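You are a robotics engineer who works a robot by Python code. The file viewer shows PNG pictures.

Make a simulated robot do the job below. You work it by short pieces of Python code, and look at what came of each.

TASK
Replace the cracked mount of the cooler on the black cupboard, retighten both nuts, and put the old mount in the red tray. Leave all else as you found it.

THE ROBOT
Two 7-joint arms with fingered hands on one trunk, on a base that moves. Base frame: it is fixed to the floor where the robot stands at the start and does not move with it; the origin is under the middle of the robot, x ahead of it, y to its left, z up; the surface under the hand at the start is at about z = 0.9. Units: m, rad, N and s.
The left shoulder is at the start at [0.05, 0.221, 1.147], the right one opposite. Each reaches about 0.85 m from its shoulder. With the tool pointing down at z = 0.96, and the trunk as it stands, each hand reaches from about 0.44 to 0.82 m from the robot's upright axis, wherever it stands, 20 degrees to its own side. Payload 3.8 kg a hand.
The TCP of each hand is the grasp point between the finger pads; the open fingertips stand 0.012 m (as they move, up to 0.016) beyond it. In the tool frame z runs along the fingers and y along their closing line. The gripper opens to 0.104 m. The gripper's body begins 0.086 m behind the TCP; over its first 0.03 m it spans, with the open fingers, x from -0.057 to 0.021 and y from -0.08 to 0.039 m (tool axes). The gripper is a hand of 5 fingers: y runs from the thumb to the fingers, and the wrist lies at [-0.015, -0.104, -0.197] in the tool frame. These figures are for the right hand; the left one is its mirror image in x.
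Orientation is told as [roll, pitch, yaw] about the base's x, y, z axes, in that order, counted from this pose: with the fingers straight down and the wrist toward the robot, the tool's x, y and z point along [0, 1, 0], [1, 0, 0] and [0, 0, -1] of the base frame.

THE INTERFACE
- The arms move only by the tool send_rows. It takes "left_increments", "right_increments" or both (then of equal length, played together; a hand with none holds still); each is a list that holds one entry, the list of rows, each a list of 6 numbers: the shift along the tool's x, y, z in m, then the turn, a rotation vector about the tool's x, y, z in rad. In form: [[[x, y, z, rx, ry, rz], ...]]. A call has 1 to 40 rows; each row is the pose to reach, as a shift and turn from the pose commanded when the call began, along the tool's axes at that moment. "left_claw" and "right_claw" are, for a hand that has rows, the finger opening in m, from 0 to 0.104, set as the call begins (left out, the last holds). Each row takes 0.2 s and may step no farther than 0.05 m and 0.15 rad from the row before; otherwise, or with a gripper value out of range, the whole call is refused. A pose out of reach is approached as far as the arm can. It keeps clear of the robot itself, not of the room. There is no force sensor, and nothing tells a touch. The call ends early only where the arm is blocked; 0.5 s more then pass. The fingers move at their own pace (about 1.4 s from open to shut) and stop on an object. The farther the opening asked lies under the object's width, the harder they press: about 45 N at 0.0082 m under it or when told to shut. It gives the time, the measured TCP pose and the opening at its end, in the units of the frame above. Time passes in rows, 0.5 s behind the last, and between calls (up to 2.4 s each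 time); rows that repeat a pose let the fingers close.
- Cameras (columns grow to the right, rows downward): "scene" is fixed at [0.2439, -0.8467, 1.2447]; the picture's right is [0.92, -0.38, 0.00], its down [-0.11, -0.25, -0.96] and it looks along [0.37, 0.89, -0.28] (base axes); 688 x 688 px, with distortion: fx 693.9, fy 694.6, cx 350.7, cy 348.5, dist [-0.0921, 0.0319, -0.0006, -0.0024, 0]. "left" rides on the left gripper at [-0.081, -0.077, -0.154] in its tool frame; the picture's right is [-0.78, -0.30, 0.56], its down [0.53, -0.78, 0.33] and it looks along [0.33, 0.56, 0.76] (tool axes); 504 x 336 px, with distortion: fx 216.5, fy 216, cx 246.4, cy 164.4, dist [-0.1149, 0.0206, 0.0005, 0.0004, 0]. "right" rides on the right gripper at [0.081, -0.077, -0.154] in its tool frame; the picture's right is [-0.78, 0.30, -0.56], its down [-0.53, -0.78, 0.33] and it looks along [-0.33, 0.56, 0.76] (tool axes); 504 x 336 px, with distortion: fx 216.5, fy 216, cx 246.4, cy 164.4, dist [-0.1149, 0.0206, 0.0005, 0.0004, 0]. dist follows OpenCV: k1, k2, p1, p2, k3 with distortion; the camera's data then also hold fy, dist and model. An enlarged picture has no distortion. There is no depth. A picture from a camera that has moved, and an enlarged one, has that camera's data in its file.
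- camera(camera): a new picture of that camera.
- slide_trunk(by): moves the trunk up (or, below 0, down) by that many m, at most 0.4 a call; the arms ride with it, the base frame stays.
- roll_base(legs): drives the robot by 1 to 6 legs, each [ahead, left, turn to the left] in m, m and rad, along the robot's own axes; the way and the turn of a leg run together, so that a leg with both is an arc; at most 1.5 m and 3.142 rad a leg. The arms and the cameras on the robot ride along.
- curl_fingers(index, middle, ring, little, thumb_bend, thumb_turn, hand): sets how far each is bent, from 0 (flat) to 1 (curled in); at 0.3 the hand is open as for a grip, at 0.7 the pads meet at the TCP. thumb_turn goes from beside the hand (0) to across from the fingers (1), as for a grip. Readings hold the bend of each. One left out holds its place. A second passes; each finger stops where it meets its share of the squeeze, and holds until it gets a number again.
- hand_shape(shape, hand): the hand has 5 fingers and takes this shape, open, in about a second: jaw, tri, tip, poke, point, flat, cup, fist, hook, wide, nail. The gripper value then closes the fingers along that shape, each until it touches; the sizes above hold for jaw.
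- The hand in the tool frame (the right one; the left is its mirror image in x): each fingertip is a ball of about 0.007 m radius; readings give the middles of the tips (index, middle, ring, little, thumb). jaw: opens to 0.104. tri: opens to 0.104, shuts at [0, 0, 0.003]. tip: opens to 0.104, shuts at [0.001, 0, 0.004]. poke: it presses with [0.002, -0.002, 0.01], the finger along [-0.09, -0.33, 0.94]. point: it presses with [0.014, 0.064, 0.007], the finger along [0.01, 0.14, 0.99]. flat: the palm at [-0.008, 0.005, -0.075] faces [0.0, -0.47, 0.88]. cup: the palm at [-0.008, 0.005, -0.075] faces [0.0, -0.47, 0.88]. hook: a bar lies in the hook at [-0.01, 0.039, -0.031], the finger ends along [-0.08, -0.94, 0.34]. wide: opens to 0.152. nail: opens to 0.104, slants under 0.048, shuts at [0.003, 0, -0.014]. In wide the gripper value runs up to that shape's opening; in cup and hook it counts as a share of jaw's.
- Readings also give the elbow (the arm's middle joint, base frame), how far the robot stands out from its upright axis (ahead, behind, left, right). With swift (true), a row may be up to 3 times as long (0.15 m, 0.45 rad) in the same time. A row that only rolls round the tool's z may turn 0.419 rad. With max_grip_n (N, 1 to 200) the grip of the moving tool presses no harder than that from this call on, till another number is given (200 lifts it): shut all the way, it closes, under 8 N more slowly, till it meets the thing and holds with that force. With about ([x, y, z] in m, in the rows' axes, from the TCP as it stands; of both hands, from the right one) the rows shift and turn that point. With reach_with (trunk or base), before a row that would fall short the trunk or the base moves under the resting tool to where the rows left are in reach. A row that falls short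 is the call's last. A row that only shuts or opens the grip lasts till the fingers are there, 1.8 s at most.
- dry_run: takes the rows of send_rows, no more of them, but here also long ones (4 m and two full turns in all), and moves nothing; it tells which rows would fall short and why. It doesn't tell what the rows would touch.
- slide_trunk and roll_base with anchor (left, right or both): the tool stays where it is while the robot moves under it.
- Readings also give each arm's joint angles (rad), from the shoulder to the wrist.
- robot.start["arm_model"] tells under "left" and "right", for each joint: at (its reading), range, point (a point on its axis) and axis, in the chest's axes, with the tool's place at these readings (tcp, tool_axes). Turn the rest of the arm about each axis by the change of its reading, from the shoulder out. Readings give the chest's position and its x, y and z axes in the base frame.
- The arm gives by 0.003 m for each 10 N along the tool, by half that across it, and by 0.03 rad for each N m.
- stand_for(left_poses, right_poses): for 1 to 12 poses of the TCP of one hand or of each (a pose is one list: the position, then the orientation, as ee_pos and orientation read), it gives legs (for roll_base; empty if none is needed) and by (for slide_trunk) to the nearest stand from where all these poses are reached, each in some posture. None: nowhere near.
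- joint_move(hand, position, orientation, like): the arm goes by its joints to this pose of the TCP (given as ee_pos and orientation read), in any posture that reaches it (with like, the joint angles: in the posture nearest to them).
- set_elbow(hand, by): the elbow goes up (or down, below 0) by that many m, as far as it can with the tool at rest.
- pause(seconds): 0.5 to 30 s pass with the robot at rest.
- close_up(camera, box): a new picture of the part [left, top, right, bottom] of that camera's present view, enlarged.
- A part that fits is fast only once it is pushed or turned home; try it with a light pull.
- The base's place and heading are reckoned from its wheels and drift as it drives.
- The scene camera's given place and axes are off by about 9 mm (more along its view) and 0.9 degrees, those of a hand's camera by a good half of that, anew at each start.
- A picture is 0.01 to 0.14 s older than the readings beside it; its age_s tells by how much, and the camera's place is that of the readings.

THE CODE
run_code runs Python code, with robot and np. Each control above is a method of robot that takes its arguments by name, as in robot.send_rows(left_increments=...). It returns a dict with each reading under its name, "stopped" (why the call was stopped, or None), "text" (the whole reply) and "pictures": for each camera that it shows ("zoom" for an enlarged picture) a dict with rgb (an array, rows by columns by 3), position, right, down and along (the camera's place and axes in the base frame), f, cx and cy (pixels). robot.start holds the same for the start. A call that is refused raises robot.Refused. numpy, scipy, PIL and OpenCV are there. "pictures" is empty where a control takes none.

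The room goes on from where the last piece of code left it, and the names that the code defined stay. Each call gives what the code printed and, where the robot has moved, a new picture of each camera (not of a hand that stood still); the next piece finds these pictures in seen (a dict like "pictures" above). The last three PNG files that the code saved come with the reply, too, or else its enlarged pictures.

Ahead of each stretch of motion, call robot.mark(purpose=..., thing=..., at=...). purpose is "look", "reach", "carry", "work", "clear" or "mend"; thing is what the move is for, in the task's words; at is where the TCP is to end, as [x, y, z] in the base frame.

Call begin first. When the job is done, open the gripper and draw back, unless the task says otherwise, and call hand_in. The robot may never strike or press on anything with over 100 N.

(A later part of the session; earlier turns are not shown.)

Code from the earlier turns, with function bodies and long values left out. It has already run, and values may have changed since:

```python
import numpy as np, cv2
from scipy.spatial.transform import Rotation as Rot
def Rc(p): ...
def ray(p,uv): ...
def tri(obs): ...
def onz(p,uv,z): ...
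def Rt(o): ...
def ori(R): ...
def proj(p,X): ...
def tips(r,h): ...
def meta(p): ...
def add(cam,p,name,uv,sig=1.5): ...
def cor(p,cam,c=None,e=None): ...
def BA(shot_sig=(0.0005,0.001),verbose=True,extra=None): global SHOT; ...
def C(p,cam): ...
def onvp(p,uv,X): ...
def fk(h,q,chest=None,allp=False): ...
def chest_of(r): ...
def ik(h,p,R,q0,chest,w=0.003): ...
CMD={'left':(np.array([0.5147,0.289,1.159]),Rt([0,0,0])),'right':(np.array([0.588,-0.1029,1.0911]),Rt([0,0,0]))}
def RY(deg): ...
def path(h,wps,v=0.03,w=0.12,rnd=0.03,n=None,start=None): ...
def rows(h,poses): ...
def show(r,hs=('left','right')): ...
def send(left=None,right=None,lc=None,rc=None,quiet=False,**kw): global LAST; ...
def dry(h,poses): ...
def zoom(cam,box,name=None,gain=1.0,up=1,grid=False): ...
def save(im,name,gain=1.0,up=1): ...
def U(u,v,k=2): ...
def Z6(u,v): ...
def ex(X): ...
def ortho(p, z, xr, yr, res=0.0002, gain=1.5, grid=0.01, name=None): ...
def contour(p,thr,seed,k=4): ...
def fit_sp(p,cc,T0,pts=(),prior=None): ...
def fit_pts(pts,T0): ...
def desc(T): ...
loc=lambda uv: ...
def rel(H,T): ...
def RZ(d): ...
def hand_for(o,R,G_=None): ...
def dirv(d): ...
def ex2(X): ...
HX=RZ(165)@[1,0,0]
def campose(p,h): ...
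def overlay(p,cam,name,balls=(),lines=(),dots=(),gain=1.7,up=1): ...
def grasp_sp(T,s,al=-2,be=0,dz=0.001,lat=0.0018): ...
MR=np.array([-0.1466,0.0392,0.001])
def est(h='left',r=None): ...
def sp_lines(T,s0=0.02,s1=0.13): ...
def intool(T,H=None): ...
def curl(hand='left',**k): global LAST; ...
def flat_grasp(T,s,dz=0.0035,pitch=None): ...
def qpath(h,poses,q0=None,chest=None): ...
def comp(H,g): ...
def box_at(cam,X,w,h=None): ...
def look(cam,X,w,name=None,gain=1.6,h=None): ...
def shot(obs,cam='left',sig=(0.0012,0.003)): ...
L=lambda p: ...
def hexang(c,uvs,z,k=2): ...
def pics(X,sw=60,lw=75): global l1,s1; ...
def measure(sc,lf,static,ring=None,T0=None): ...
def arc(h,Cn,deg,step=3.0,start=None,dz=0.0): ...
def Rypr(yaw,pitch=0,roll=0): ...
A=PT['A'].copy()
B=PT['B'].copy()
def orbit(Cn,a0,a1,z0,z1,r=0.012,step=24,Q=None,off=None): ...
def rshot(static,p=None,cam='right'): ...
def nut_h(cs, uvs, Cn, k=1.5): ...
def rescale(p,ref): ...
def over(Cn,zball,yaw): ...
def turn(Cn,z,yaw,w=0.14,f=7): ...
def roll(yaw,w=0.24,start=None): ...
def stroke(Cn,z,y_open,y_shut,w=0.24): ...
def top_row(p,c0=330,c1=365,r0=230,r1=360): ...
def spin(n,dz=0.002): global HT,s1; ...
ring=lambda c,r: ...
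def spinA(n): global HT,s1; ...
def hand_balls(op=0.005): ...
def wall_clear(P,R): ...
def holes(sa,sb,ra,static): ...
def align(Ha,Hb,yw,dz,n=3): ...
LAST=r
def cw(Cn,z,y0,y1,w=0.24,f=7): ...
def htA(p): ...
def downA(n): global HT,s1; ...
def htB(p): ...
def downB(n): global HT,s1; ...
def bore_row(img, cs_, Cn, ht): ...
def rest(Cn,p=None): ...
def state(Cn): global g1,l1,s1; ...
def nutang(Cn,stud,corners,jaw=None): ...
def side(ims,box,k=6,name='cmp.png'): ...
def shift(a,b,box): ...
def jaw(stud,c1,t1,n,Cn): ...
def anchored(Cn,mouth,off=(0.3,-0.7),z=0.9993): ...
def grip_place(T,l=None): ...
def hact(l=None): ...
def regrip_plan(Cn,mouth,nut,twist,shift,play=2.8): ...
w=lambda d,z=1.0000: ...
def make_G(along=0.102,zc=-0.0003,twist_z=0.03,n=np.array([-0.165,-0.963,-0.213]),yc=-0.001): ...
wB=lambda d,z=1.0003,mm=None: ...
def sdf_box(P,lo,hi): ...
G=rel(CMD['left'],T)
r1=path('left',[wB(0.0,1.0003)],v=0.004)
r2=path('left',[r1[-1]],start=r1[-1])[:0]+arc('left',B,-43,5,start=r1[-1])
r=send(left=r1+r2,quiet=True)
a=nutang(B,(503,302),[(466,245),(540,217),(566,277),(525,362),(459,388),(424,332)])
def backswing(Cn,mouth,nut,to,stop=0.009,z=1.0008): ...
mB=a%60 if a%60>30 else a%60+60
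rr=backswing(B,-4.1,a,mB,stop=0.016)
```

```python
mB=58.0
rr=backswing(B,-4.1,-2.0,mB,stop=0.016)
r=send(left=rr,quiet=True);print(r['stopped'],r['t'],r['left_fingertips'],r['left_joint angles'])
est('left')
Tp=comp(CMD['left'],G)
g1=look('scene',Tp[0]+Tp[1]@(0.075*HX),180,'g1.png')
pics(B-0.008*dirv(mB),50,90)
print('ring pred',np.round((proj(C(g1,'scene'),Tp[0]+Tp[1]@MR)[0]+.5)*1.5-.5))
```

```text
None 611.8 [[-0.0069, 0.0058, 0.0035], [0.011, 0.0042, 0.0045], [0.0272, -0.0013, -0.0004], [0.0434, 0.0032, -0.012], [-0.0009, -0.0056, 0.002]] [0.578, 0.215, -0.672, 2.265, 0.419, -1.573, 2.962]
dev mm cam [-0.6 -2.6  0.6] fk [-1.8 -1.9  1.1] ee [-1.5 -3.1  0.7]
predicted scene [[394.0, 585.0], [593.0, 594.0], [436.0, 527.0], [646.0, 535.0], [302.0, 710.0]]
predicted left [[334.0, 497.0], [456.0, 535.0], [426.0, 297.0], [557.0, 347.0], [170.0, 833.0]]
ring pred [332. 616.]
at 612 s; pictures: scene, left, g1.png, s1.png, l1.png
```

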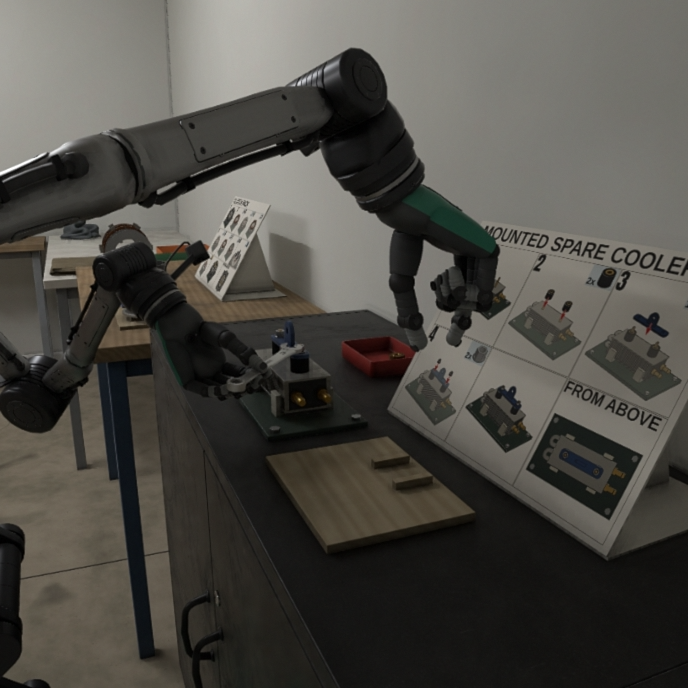

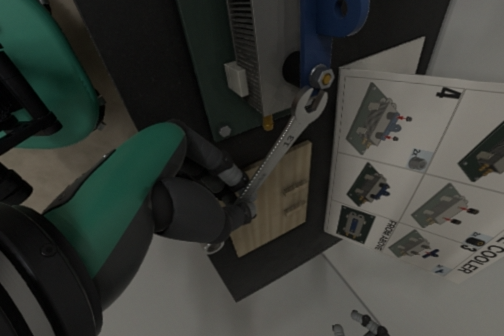

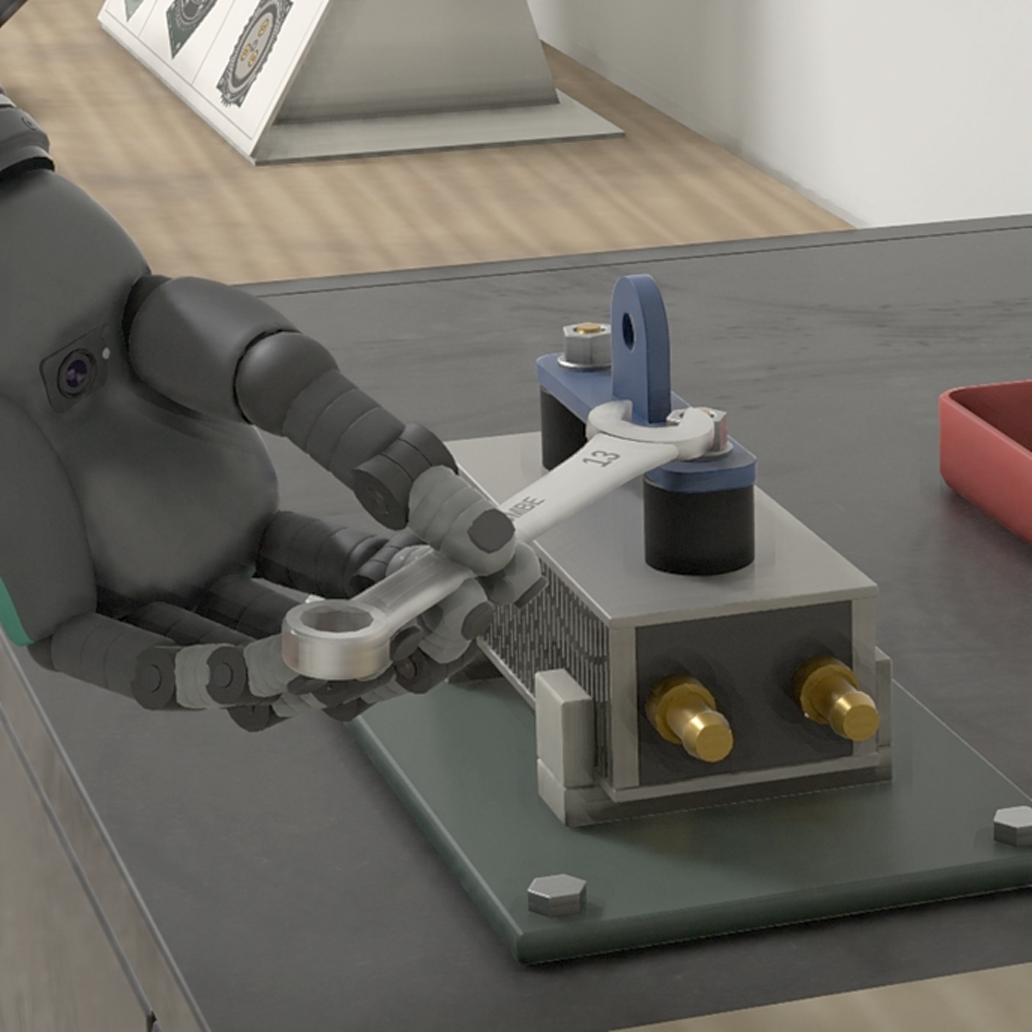

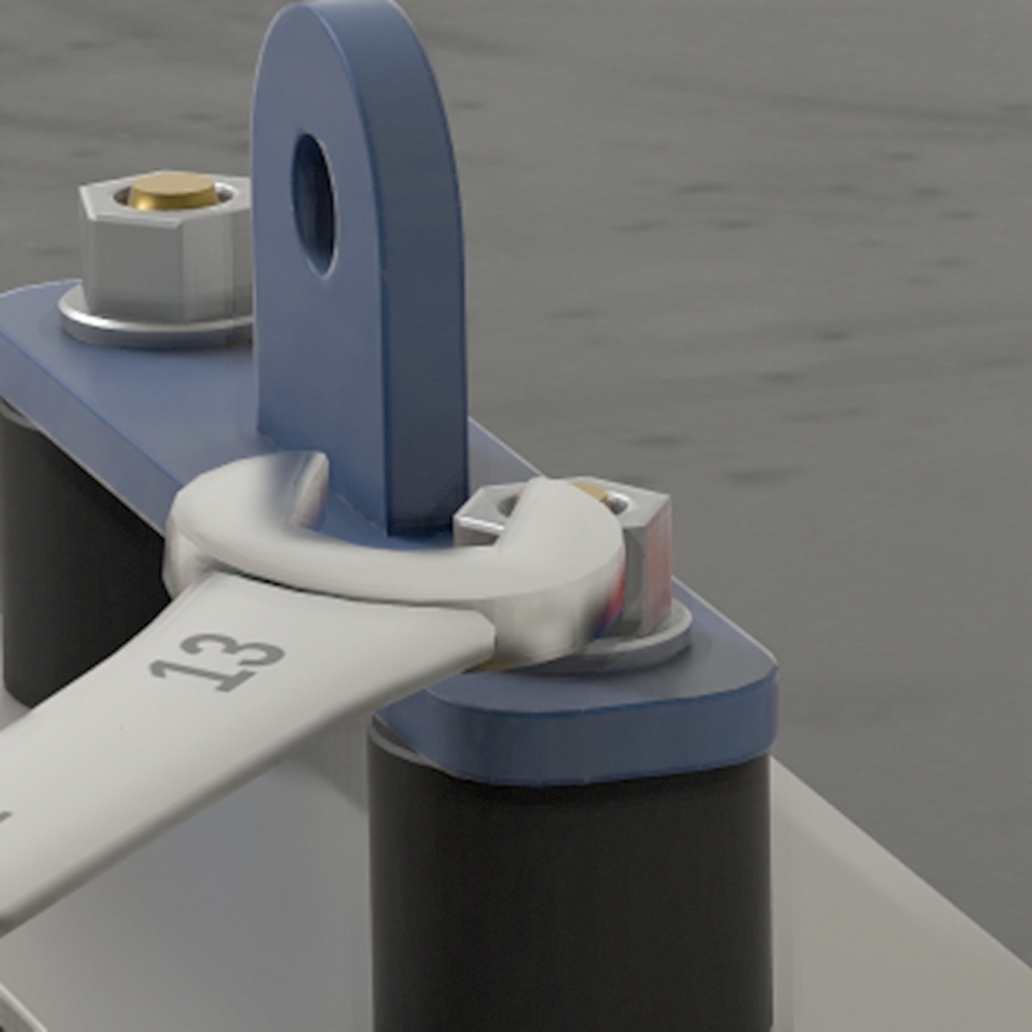

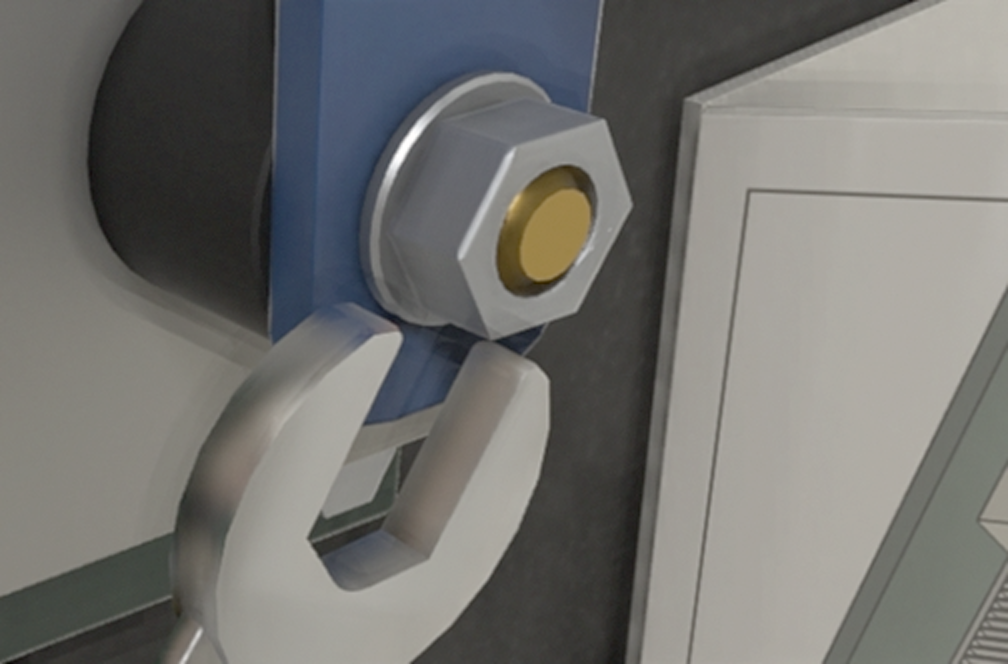

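```python
T,cl=measure({'c1':(290,524),'c2':(494,545),'t1':(325,453),'t2':(540,478),'n':(216,663)},{'c1':(308,539),'c2':(432,555),'t1':(402,334),'t2':(537,364)},[(B,(556,235))],ring=(336,616))
print('nut in spanner frame',T[1].T@(B-T[0])*1e3);grip_place(T)
print(hexang(cl,[(513,148),(603,119),(633,205),(577,311),(490,339),(459,257)],1.0008)%60)
Ha=(np.array(LAST['left_ee_pos']),Rt(LAST['left_orientation']))
print(np.degrees(Rot.from_matrix(Ha[1]@CMD['left'][1].T).as_rotvec()))
Gn=rel(Ha,T);print(Gn[0],Gn[1][:,2],Gn[1]@HX);print(G[0],G[1][:,2],G[1]@HX)
print(LAST['text'])
```

```text
shot corr [-0.4885 -0.1305 -0.3994  0.0624  0.6137 -0.2767] res [-0.1  0. ]
centre [0.5257 0.001  1.0051] roll 5.0 pitch -2.4 mouth 61.0 [array([ 1.4, -0.9]), array([0. , 1.5]), array([ 0.7, -1.2]), array([-1.3,  0. ]), array([ 0.5, -1.1]), array([-0.7,  0.1]), array([-1.3,  1.6]), array([-2.7,  0.3]), array([1.7, 1. ]), array([-2.1, -0.2])]
nut in spanner frame [17.7419 -7.7105 -3.7427]
thumb,index,middle,ring (along, across [+ = front edge], height): [98.7  4.5  1.5] [90.2  7.9 -7.6] [107.6   4.7 -11.3] [123.1  -4.  -10.7]
[0.5406 0.0132 1.0008] [0.0075 0.0074 0.0076 0.0076 0.0075 0.0075]
57.245157716907144
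[-0.0001  0.0647 -0.0455]
[-0.091   0.024  -0.0276] [-0.2905 -0.9566 -0.0232] [ 0.9291 -0.2878  0.2321]
[-0.0919  0.0272 -0.0206] [-0.2854 -0.951  -0.1193] [ 0.9364 -0.3032  0.1766]
t: 611.8
left_ee_pos: [0.4612, -0.0726, 0.9987]
left_orientation: [-1.172, 1.257, 0.952]
left_grip_width: 0.0
left_shape: jaw
left_bend: [0.7, 0.71, 0.72, 0.71, 0.7, 1.0]
left_fingertips: [[-0.0069, 0.0058, 0.0035], [0.011, 0.0042, 0.0045], [0.0272, -0.0013, -0.0004], [0.0434, 0.0032, -0.012], [-0.0009, -0.0056, 0.002]]
left_joint angles: [0.578, 0.215, -0.672, 2.265, 0.419, -1.573, 2.962]
left_elbow: [0.1944, 0.2684, 0.897]
right_ee_pos: [0.5479, -0.3419, 1.1002]
right_orientation: [0.003, 0.002, 0.0]
right_grip_width: 0.0201
right_shape: tip
right_bend: [0.61, 0.93, 0.95, 0.96, 0.62, 1.0]
right_fingertips: [[0.0001, 0.0184, 0.0038], [-0.0099, -0.0035, -0.0483], [-0.0252, -0.0069, -0.0555], [-0.0367, -0.0079, -0.0615], [0.0007, -0.018, 0.003]]
right_joint angles: [2.337, 1.239, -1.876, 1.758, -1.639, 1.253, -2.609]
right_elbow: [0.1539, -0.4874, 1.2115]
left joints allow a turn about the tool's z of: [6.283, -0.524]
trunk travel left (down, up): [-0.225, 0.231]
robot x, y, heading: [-0.0016, 0.0003, 0.001]
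stands out: [0.591, 0.316, 0.338, 0.557]
chest position: [0.0113, -0.001, 1.1527]
chest axes: [[0.9901, -0.0001, -0.1405], [0.0002, 1.0, 0.0007], [0.1405, -0.0007, 0.9901]]
at 612 s; pictures: none, as the robot has not moved
```

```python
mB=57.3
G=rel((CMD['left'][0]+np.array([0,-0.0015,0]),CMD['left'][1]),T)
rr=path('left',[wB(0.0175,1.0006),wB(0.010,1.0005)],v=0.005,w=0.04,rnd=0.002);print(len(rr))
print(np.round(qpath('left',rr,chest=chest_of(LAST)),2))
r=send(left=rr,quiet=True);print(r['stopped'],r['t'],r['left_joint angles'])
est('left')
pics(B-0.008*dirv(mB),50,90)
```

```text
6
[[ 0.56  0.23 -0.66  2.27  0.43 -1.54  2.95  0.  ]
 [ 0.54  0.24 -0.65  2.27  0.45 -1.5   2.92  0.  ]
 [ 0.52  0.26 -0.63  2.27  0.47 -1.44  2.89  0.01]
 [ 0.5   0.27 -0.62  2.27  0.49 -1.4   2.87  0.  ]
 [ 0.5   0.28 -0.61  2.27  0.51 -1.39  2.86  0.  ]
 [ 0.5   0.28 -0.6   2.27  0.51 -1.39  2.85  0.  ]]
None 613.5 [0.464, 0.223, -0.572, 2.267, 0.476, -1.428, 2.806]
dev mm cam [1.  0.3 0.2] fk [-1.2  1.4  0.4] ee [0.1 1.5 0.8]
predicted scene [[413.0, 564.0], [611.0, 573.0], [457.0, 507.0], [666.0, 516.0], [318.0, 687.0]]
predicted left [[380.0, 421.0], [506.0, 441.0], [474.0, 212.0], [609.0, 243.0], [215.0, 765.0]]
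at 614 s; pictures: scene, left, s1.png, l1.png
```

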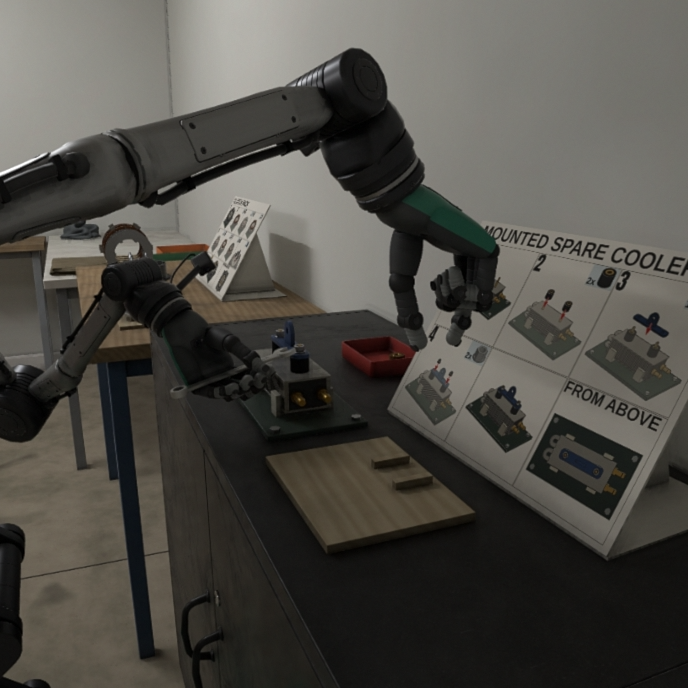

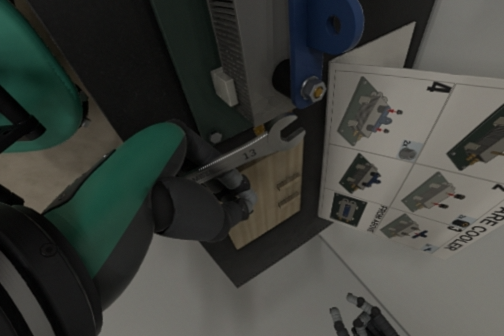

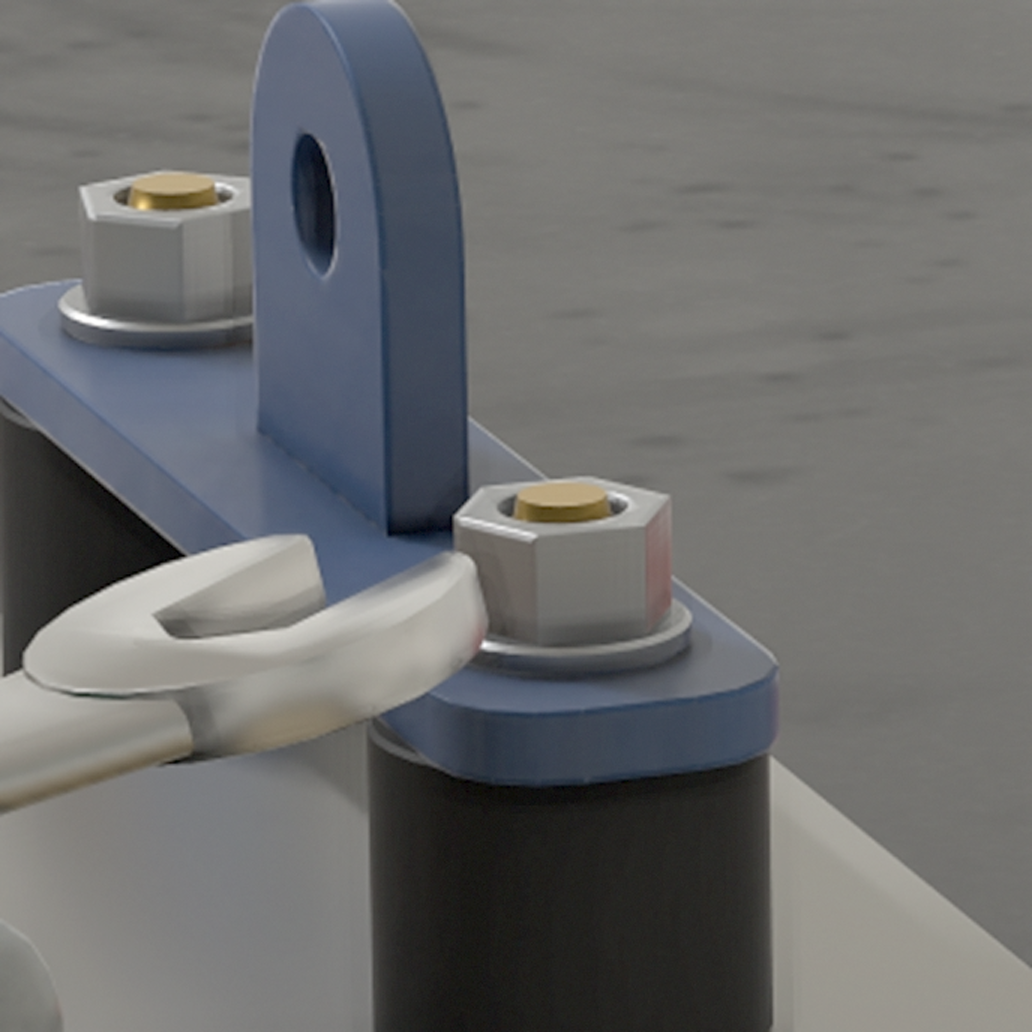

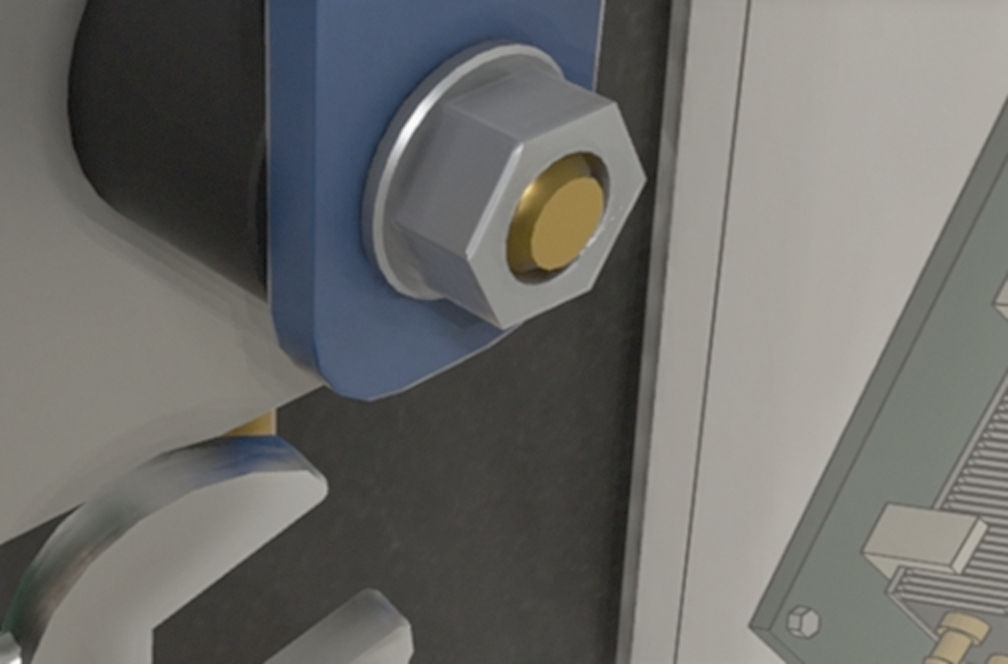

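```python
print(LAST['left_fingertips'],LAST['left_bend'])
g1=look('scene',np.array([0.455,-0.035,1.0]),150,'g1.png')
l1=zoom('left',[130,60,350,250],'l1.png',1.6,2)
a1=look('scene',np.array([0.44,-0.045,0.995]),80,'a1.png')
print(l1['rgb'].shape)
```

```text
[[-0.0053, 0.0033, 0.0031], [0.011, 0.0026, 0.0035], [0.0271, -0.0023, -0.0007], [0.0432, 0.0019, -0.0118], [0.0008, -0.0019, 0.0012]] [0.71, 0.71, 0.73, 0.72, 0.73, 1.0]
(332, 504, 3)
at 614 s; pictures: g1.png, l1.png, a1.png
```

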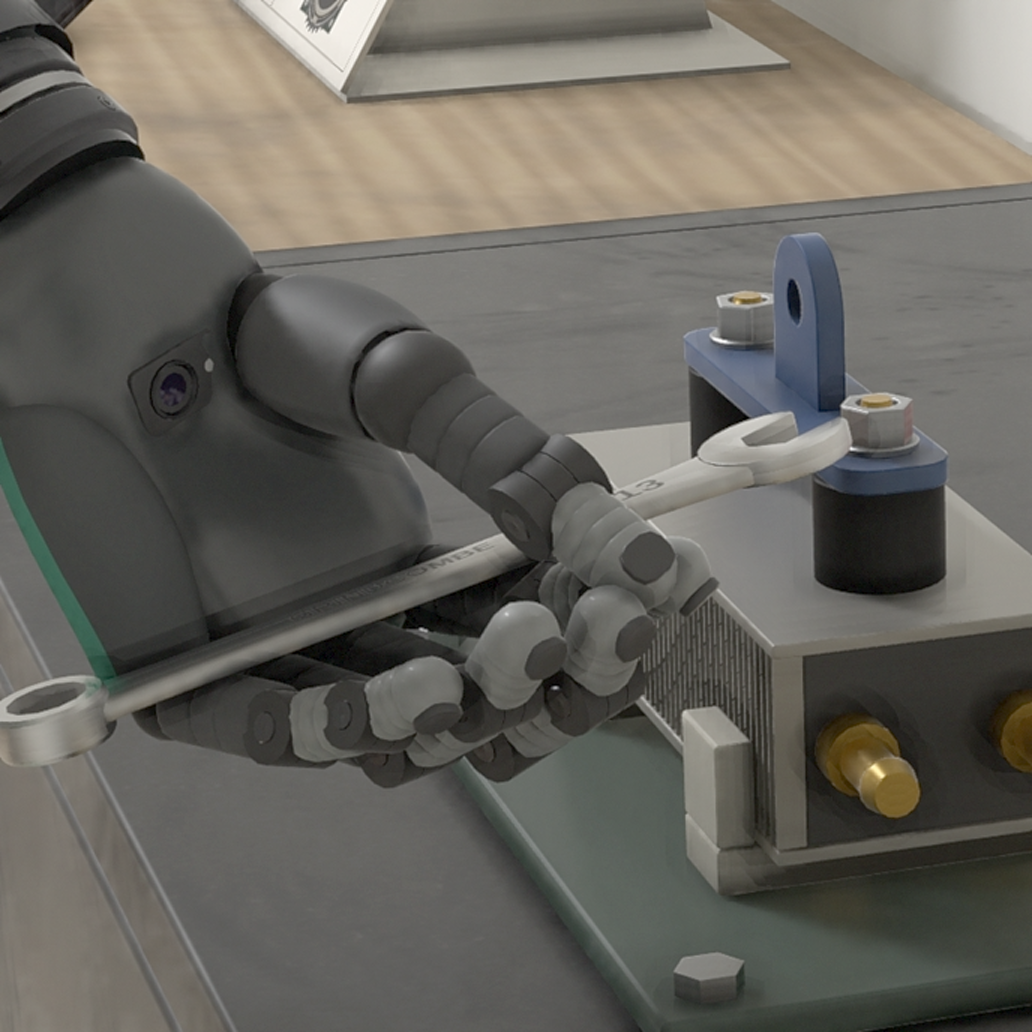

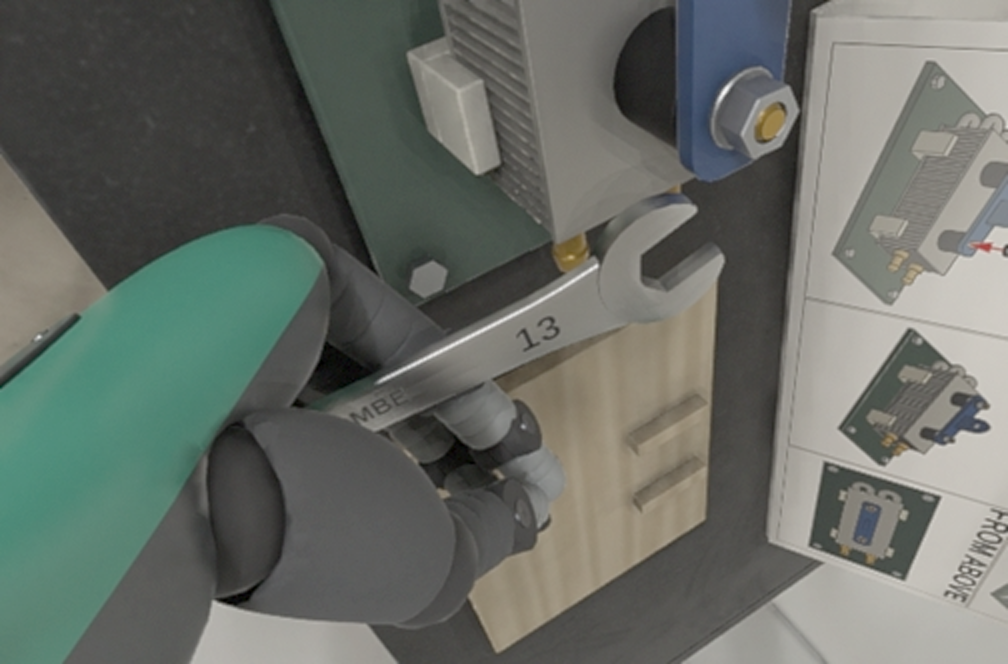

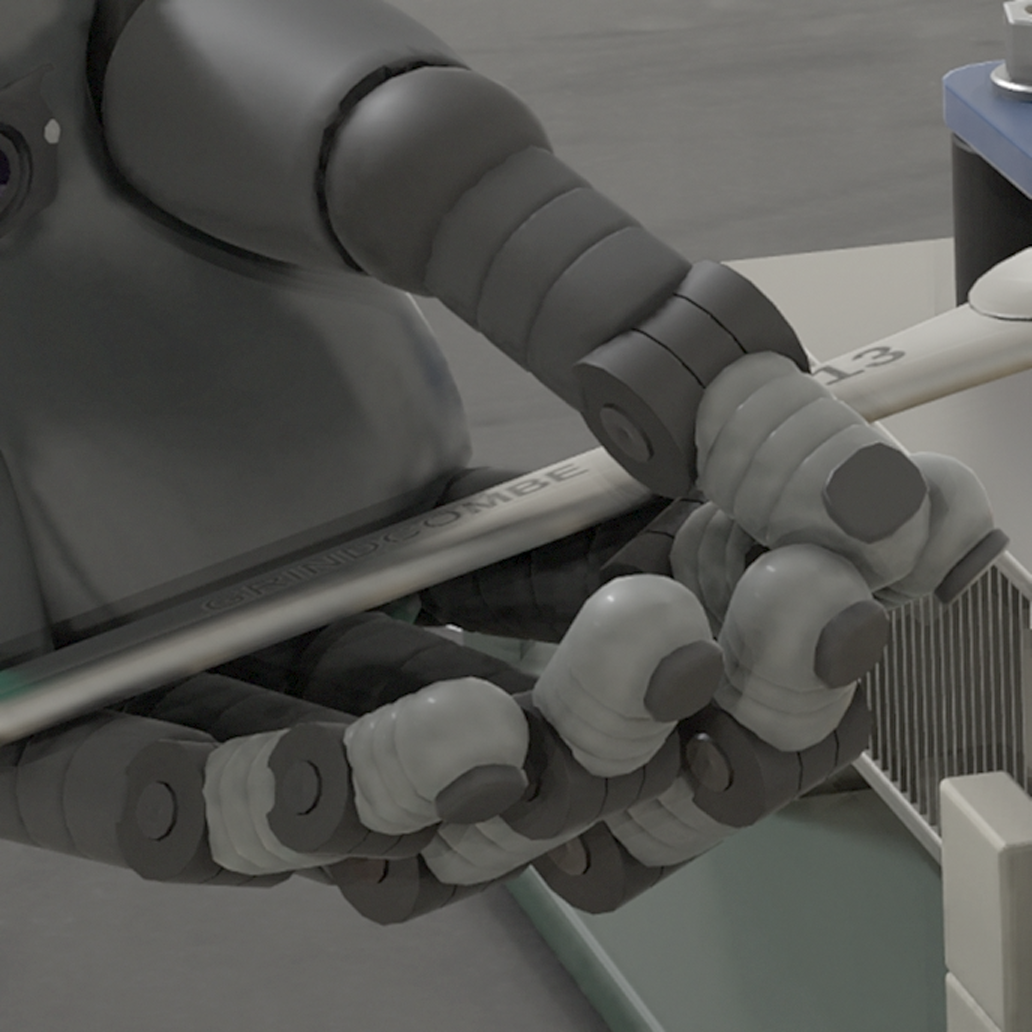

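```python
Tl,cl=measure({'c1':(153,616),'c2':(290,626),'t1':(311,537),'t2':(460,552)},{'c1':(641,254),'c2':(668,290),'t1':(697,210),'t2':(723,256),'n':(538,334)},[(B,(772,125))],ring=(50,699),T0=(np.array([0.52,-0.005,1.0]),RZ(30)))
Ha=hact();Gl=rel(CMD['left'],Tl)
intool(Tl,Ha);grip_place(Tl)
ca=C(a1,'scene')
def in_plane(uv,x):
    o=ca['position'];X=onz(ca,U(*uv,1.5),0.9);d=X-o;ot=Ha[1].T@(o-Ha[0]);dt=Ha[1].T@d;t=(x-ot[0])/dt[0];return ot+t*dt
for nm,uv,x in (('little PIP',(155,808),0.05),('little DIP',(303,785),0.05),('ring PIP',(375,868),0.036),('ring DIP',(530,775),0.036),('middle PIP',(572,853),0.02),('middle DIP',(707,762),0.02),('thumb IP',(625,435),0.009)):
    print(nm,np.round(in_plane(uv,x),4))
print('up in tool',CMD['left'][1].T@[0,0,1])
```

```text
shot corr [-0.3764 -0.3818 -0.0595 -0.1995  0.2625 -0.4226] res [-0.1  0.1]
centre [ 0.5141 -0.0065  1.0026] roll -7.9 pitch -9.1 mouth 24.2 [array([0.1, 0.3]), array([0.2, 0.7]), array([-0.5, -0.5]), array([-0.1, -2.4]), array([0.9, 0. ]), array([ 2.3, -0.8]), array([0.5, 1. ]), array([-1.2,  1. ]), array([-3.6, -1.1]), array([-2.1,  0.5])]
normal in tool [-0.1458 -0.9744 -0.1713] tail dir [ 0.9408 -0.0829 -0.3288]
0.02 world [ 0.4955 -0.0115  0.9965] tool [-0.0465  0.0144 -0.0312]
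0.037 world [ 0.479  -0.0141  0.9933] tool [-0.0305  0.013  -0.0368]
0.054 world [ 0.4625 -0.0168  0.9901] tool [-0.0145  0.0116 -0.0424]
0.07 world [ 0.447  -0.0193  0.9871] tool [ 0.0006  0.0103 -0.0476]
0.1 world [ 0.4179 -0.0239  0.9815] tool [ 0.0288  0.0078 -0.0575]
0.152 world [ 0.3674 -0.032   0.9718] tool [ 0.0777  0.0035 -0.0746]
thumb,index,middle,ring (along, across [+ = front edge], height): [55.6 47.5  1.1] [48.8 46.3 -3.4] [64.  51.9 -5.1] [81. 54. -2.]
little PIP [ 0.05    0.0165 -0.053 ]
little DIP [ 0.05    0.0069 -0.0282]
ring PIP [ 0.036   0.0292 -0.0407]
ring DIP [ 0.036   0.0103 -0.0122]
middle PIP [ 0.02    0.035  -0.0307]
middle DIP [ 0.02    0.0172 -0.006 ]
thumb IP [ 0.009  -0.0108 -0.0187]
up in tool [-0.2913 -0.9564 -0.0226]
at 614 s; pictures: none, as the robot has not moved
```

```python
G=Gl;m=15.6
rr=path('left',[hand_for([0.511,0.02,1.004],RZ(21)),hand_for([0.512,0.085,1.003],RZ(m)),w(0.018,1.0015)],v=0.012,w=0.05,rnd=0.012);print(len(rr))
print(np.round(qpath('left',rr+[w(0)],chest=chest_of(LAST)),2))
for H_ in rr[::3]+[w(0,0.999)]:
    print(desc(comp(H_,G)),H_[0],'index tip',H_[0]+H_[1]@np.array([-0.006,0.003,0.004]),'index PIP',H_[0]+H_[1]@np.array([-0.017,0.036,-0.03]))
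d=dry('left',rr+[w(0)])
```

```text
14
[[ 0.48  0.22 -0.56  2.26  0.51 -1.45  2.8   0.  ]
 [ 0.5   0.22 -0.54  2.26  0.55 -1.5   2.81  0.  ]
 [ 0.52  0.22 -0.52  2.25  0.6  -1.56  2.81  0.01]
 [ 0.55  0.22 -0.49  2.24  0.65 -1.62  2.82  0.01]
 [ 0.57  0.21 -0.47  2.23  0.7  -1.68  2.83  0.  ]
 [ 0.57  0.23 -0.44  2.24  0.74 -1.7   2.81  0.  ]
 [ 0.56  0.25 -0.4   2.24  0.78 -1.71  2.78  0.  ]
 [ 0.55  0.27 -0.36  2.25  0.82 -1.71  2.75  0.  ]
 [ 0.53  0.29 -0.33  2.25  0.86 -1.72  2.72  0.  ]
 [ 0.52  0.3  -0.29  2.26  0.89 -1.73  2.69  0.  ]
 [ 0.51  0.32 -0.25  2.26  0.93 -1.73  2.66  0.  ]
 [ 0.51  0.34 -0.22  2.24  0.96 -1.74  2.63  0.  ]
 [ 0.51  0.34 -0.21  2.22  0.98 -1.73  2.61  0.  ]
 [ 0.52  0.35 -0.2   2.21  0.98 -1.73  2.6   0.  ]
 [ 0.55  0.34 -0.2   2.14  0.99 -1.72  2.56  0.  ]]
centre [ 0.5139 -0.0041  1.0028] roll -7.1 pitch -8.3 mouth 23.9 [ 0.4674 -0.0608  0.9963] index tip [ 0.4751 -0.0611  0.9949] index PIP [ 0.4757 -0.0209  0.9676]
centre [0.512  0.0123 1.0037] roll -2.2 pitch -2.7 mouth 21.8 [ 0.4635 -0.0429  1.0007] index tip [ 0.4709 -0.0433  0.9984] index PIP [ 0.4693 -0.002   0.9728]
centre [0.5113 0.0374 1.0037] roll -0.0 pitch 0.0 mouth 19.6 [ 0.4605 -0.0158  1.0026] index tip [ 0.4678 -0.0165  0.9998] index PIP [0.4664 0.0254 0.9751]
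centre [0.5118 0.0687 1.0033] roll -0.0 pitch 0.0 mouth 17.0 [0.4587 0.0178 1.0021] index tip [0.4659 0.0168 0.9994] index PIP [0.4664 0.0587 0.9746]
centre [0.5219 0.095  1.0019] roll -0.0 pitch 0.0 mouth 15.6 [0.4676 0.0454 1.0007] index tip [0.4748 0.0442 0.998 ] index PIP [0.4763 0.0861 0.9733]
centre [0.5426 0.1031 0.999 ] roll 0.0 pitch 0.0 mouth 15.6 [0.4882 0.0535 0.9978] index tip [0.4955 0.0524 0.9951] index PIP [0.4969 0.0942 0.9704]
every row is in reach
left fingertips at the last pose, as now bent (base frame): [[0.494, 0.054, 0.997], [0.478, 0.049, 0.994], [0.462, 0.046, 0.998], [0.443, 0.052, 0.993], [0.488, 0.053, 1.001]]
at 614 s; pictures: scene
```

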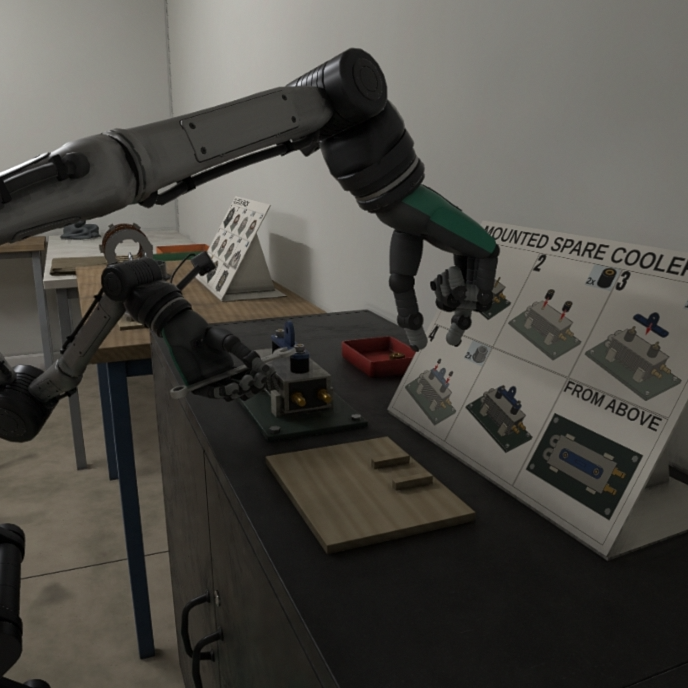

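```python
robot.mark(purpose='mend',thing='spanner (slid into the palm; hook it on the tight left nut to regrip)',at=[float(x) for x in w(0)[0]])
r=send(left=rr,quiet=True);print(r['stopped'],r['t'],r['left_joint angles'])
est('left')
Tp=comp(CMD['left'],G)
g1=look('scene',Tp[0]+Tp[1]@(0.075*HX),170,'g1.png')
pics(A-0.010*dirv(m),50,100)
print('ring pred',np.round((proj(C(g1,'scene'),Tp[0]+Tp[1]@MR)[0]+.5)*1.5-.5))
```

```text
None 616.7 [0.506, 0.339, -0.188, 2.218, 0.977, -1.737, 2.587]
dev mm cam [1.3 0.2 0.3] fk [-1.4  1.5  0. ] ee [-1.5  1.2  1.1]
predicted scene [[339.0, 544.0], [440.0, 581.0], [501.0, 512.0], [611.0, 551.0], [17.0, 613.0]]
predicted left [[317.0, 404.0], [398.0, 510.0], [477.0, 270.0], [556.0, 392.0], [23.0, 637.0]]
ring pred [193. 547.]
at 617 s; pictures: scene, left, g1.png, s1.png, l1.png
```

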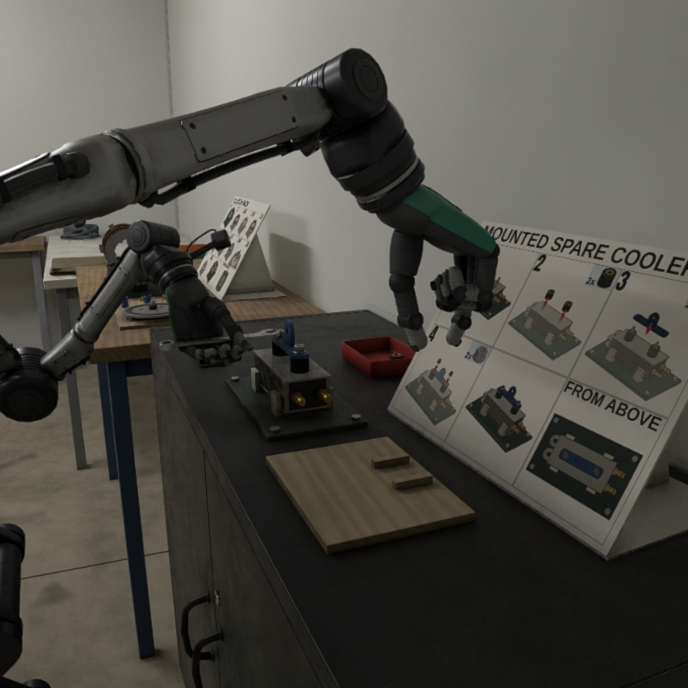

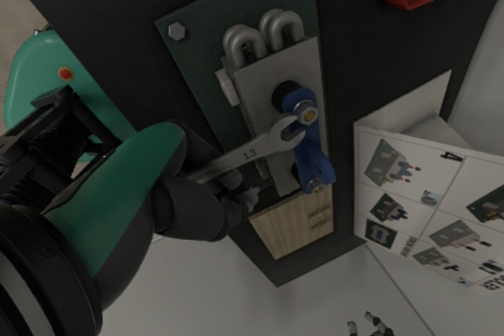

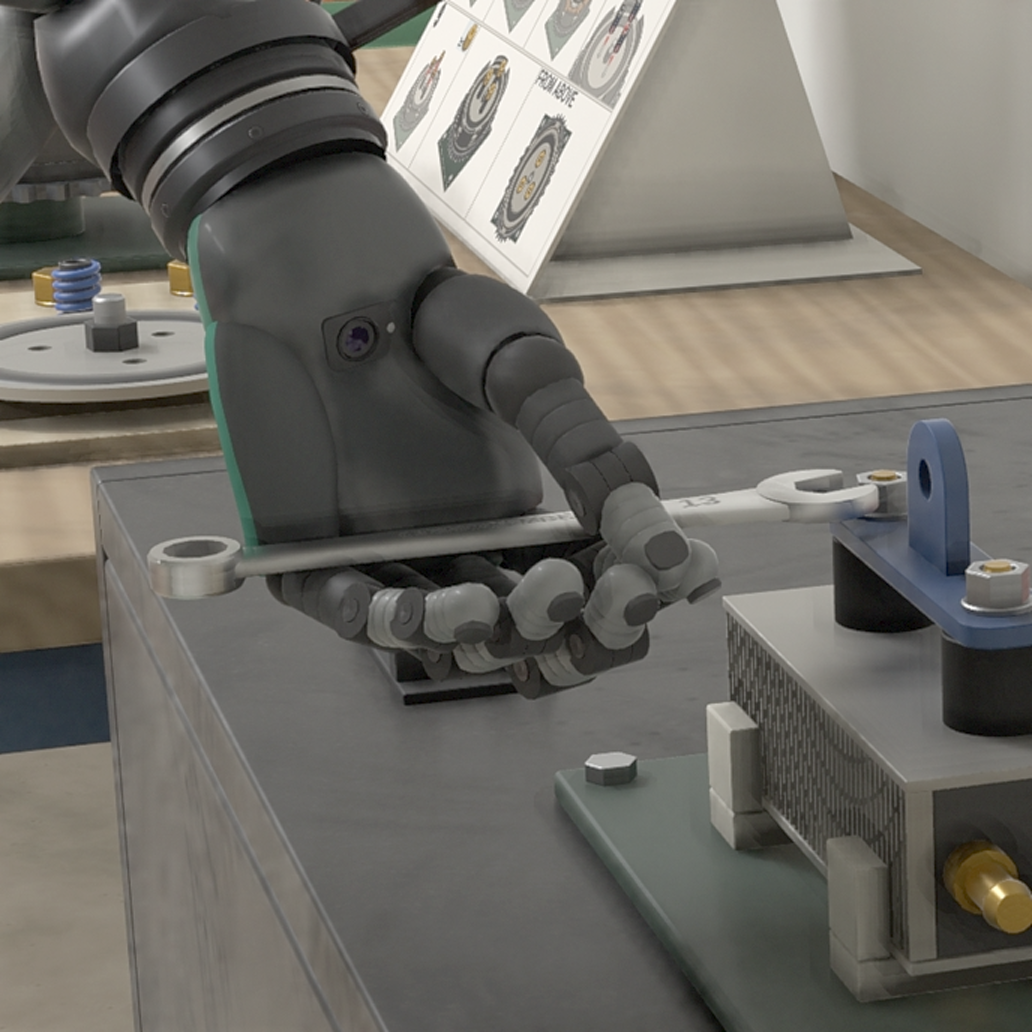

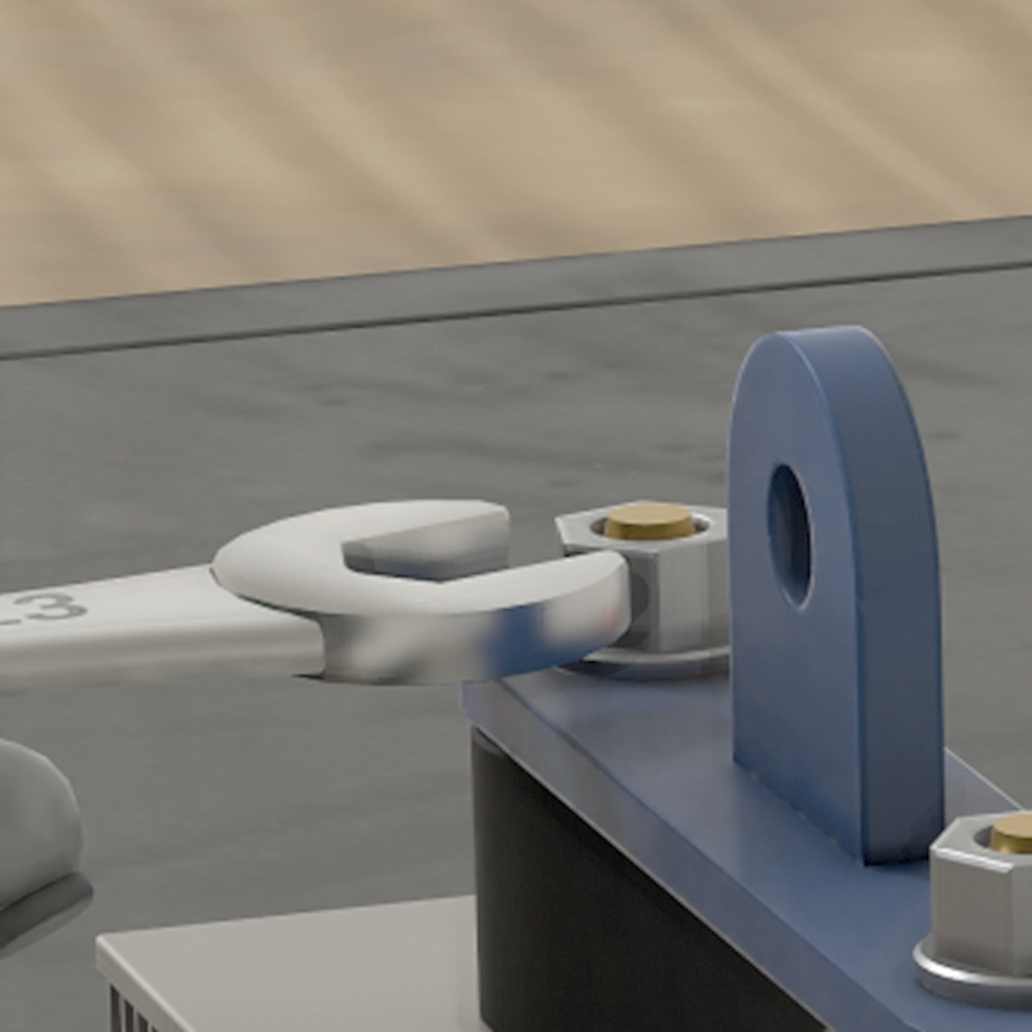

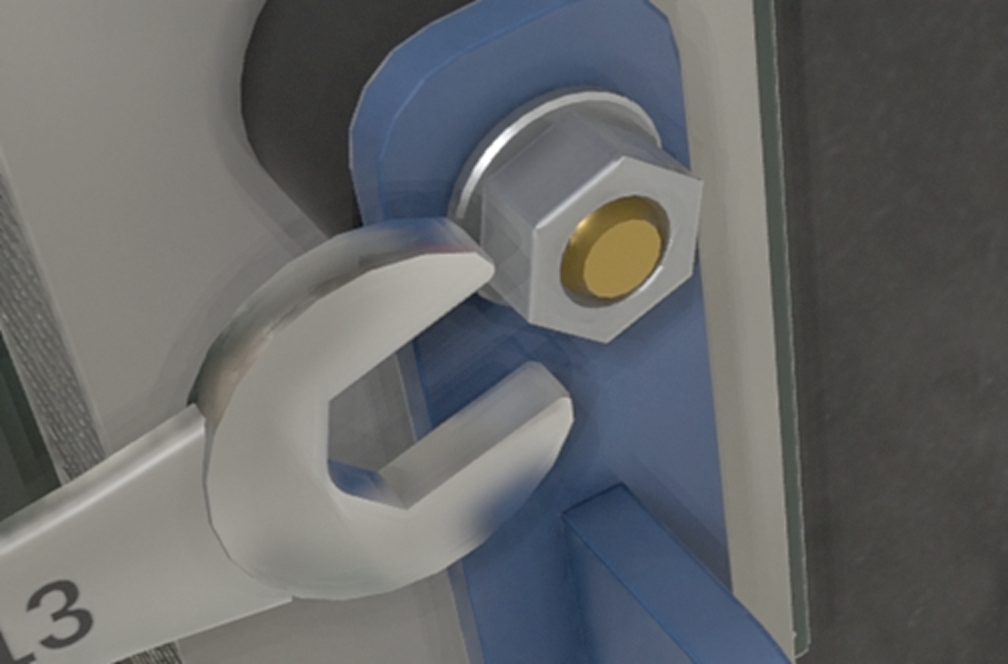

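```python
T,cl=measure({'c1':(342,544),'c2':(440,583),'t1':(508,509),'t2':(619,553),'n':(28,611)},{'c1':(329,401),'c2':(407,507),'t1':(494,267),'t2':(567,397),'n':(32,628)},[(A,(620,255))],ring=(193,548))
print('nut in spanner frame',T[1].T@(A-T[0])*1e3)
m=hexang(cl,[(623,155),(702,181),(692,274),(607,341),(528,321),(535,231)],1.0007);print(m)
G=rel(CMD['left'],T)
rr=path('left',[w(0.015,1.0003),w(0.007,1.0),w(-0.0012,0.9996)],v=0.0035,w=0.02,rnd=0.002);print(len(rr))
```

```text
shot corr [-0.5631 -0.1963 -0.0986 -0.0794  0.4299 -0.4024] res [-0.  0.]
centre [0.5255 0.0979 1.0016] roll 0.8 pitch -0.4 mouth 14.9 [array([ 1.1, -0.3]), array([ 0.7, -0. ]), array([-0.5,  1.1]), array([ 0.6, -2.8]), array([0.3, 0.7]), array([ 1.7, -0.6]), array([ 2.3, -0.2]), array([-0.1,  1. ]), array([-1.9, -0.8]), array([-5.3,  1.9]), array([ 0.3, -0.8])]
nut in spanner frame [17.8514  0.7074 -0.1627]
[0.5426 0.1029 1.0007] [0.0076 0.0075 0.0076 0.0075 0.0075 0.0074]
17.26356524581719
9
at 617 s; pictures: none, as the robot has not moved
```

```python
m=16.4
rr=path('left',[w(0.015,1.0003),w(0.007,1.0),w(-0.001,0.9996)],v=0.0035,w=0.02,rnd=0.002)
r=send(left=rr,quiet=True);print(r['stopped'],r['t'])
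est('left')
Tp=comp(CMD['left'],G)
g1=look('scene',Tp[0]+Tp[1]@(0.075*HX),170,'g1.png')
pics(A-0.008*dirv(m),50,110)
print('ring pred',np.round((proj(C(g1,'scene'),Tp[0]+Tp[1]@MR)[0]+.5)*1.5-.5))
```

```text
None 618.8
dev mm cam [-0.   2.1  0.3] fk [-2.2  2.2  0.2] ee [-1.1  1.5 -0.4]
predicted scene [[541.0, 529.0], [645.0, 565.0], [697.0, 497.0], [811.0, 534.0], [229.0, 598.0]]
predicted left [[505.0, 240.0], [575.0, 337.0], [652.0, 122.0], [720.0, 232.0], [233.0, 448.0]]
ring pred [198. 550.]
at 619 s; pictures: scene, left, g1.png, s1.png, l1.png
```

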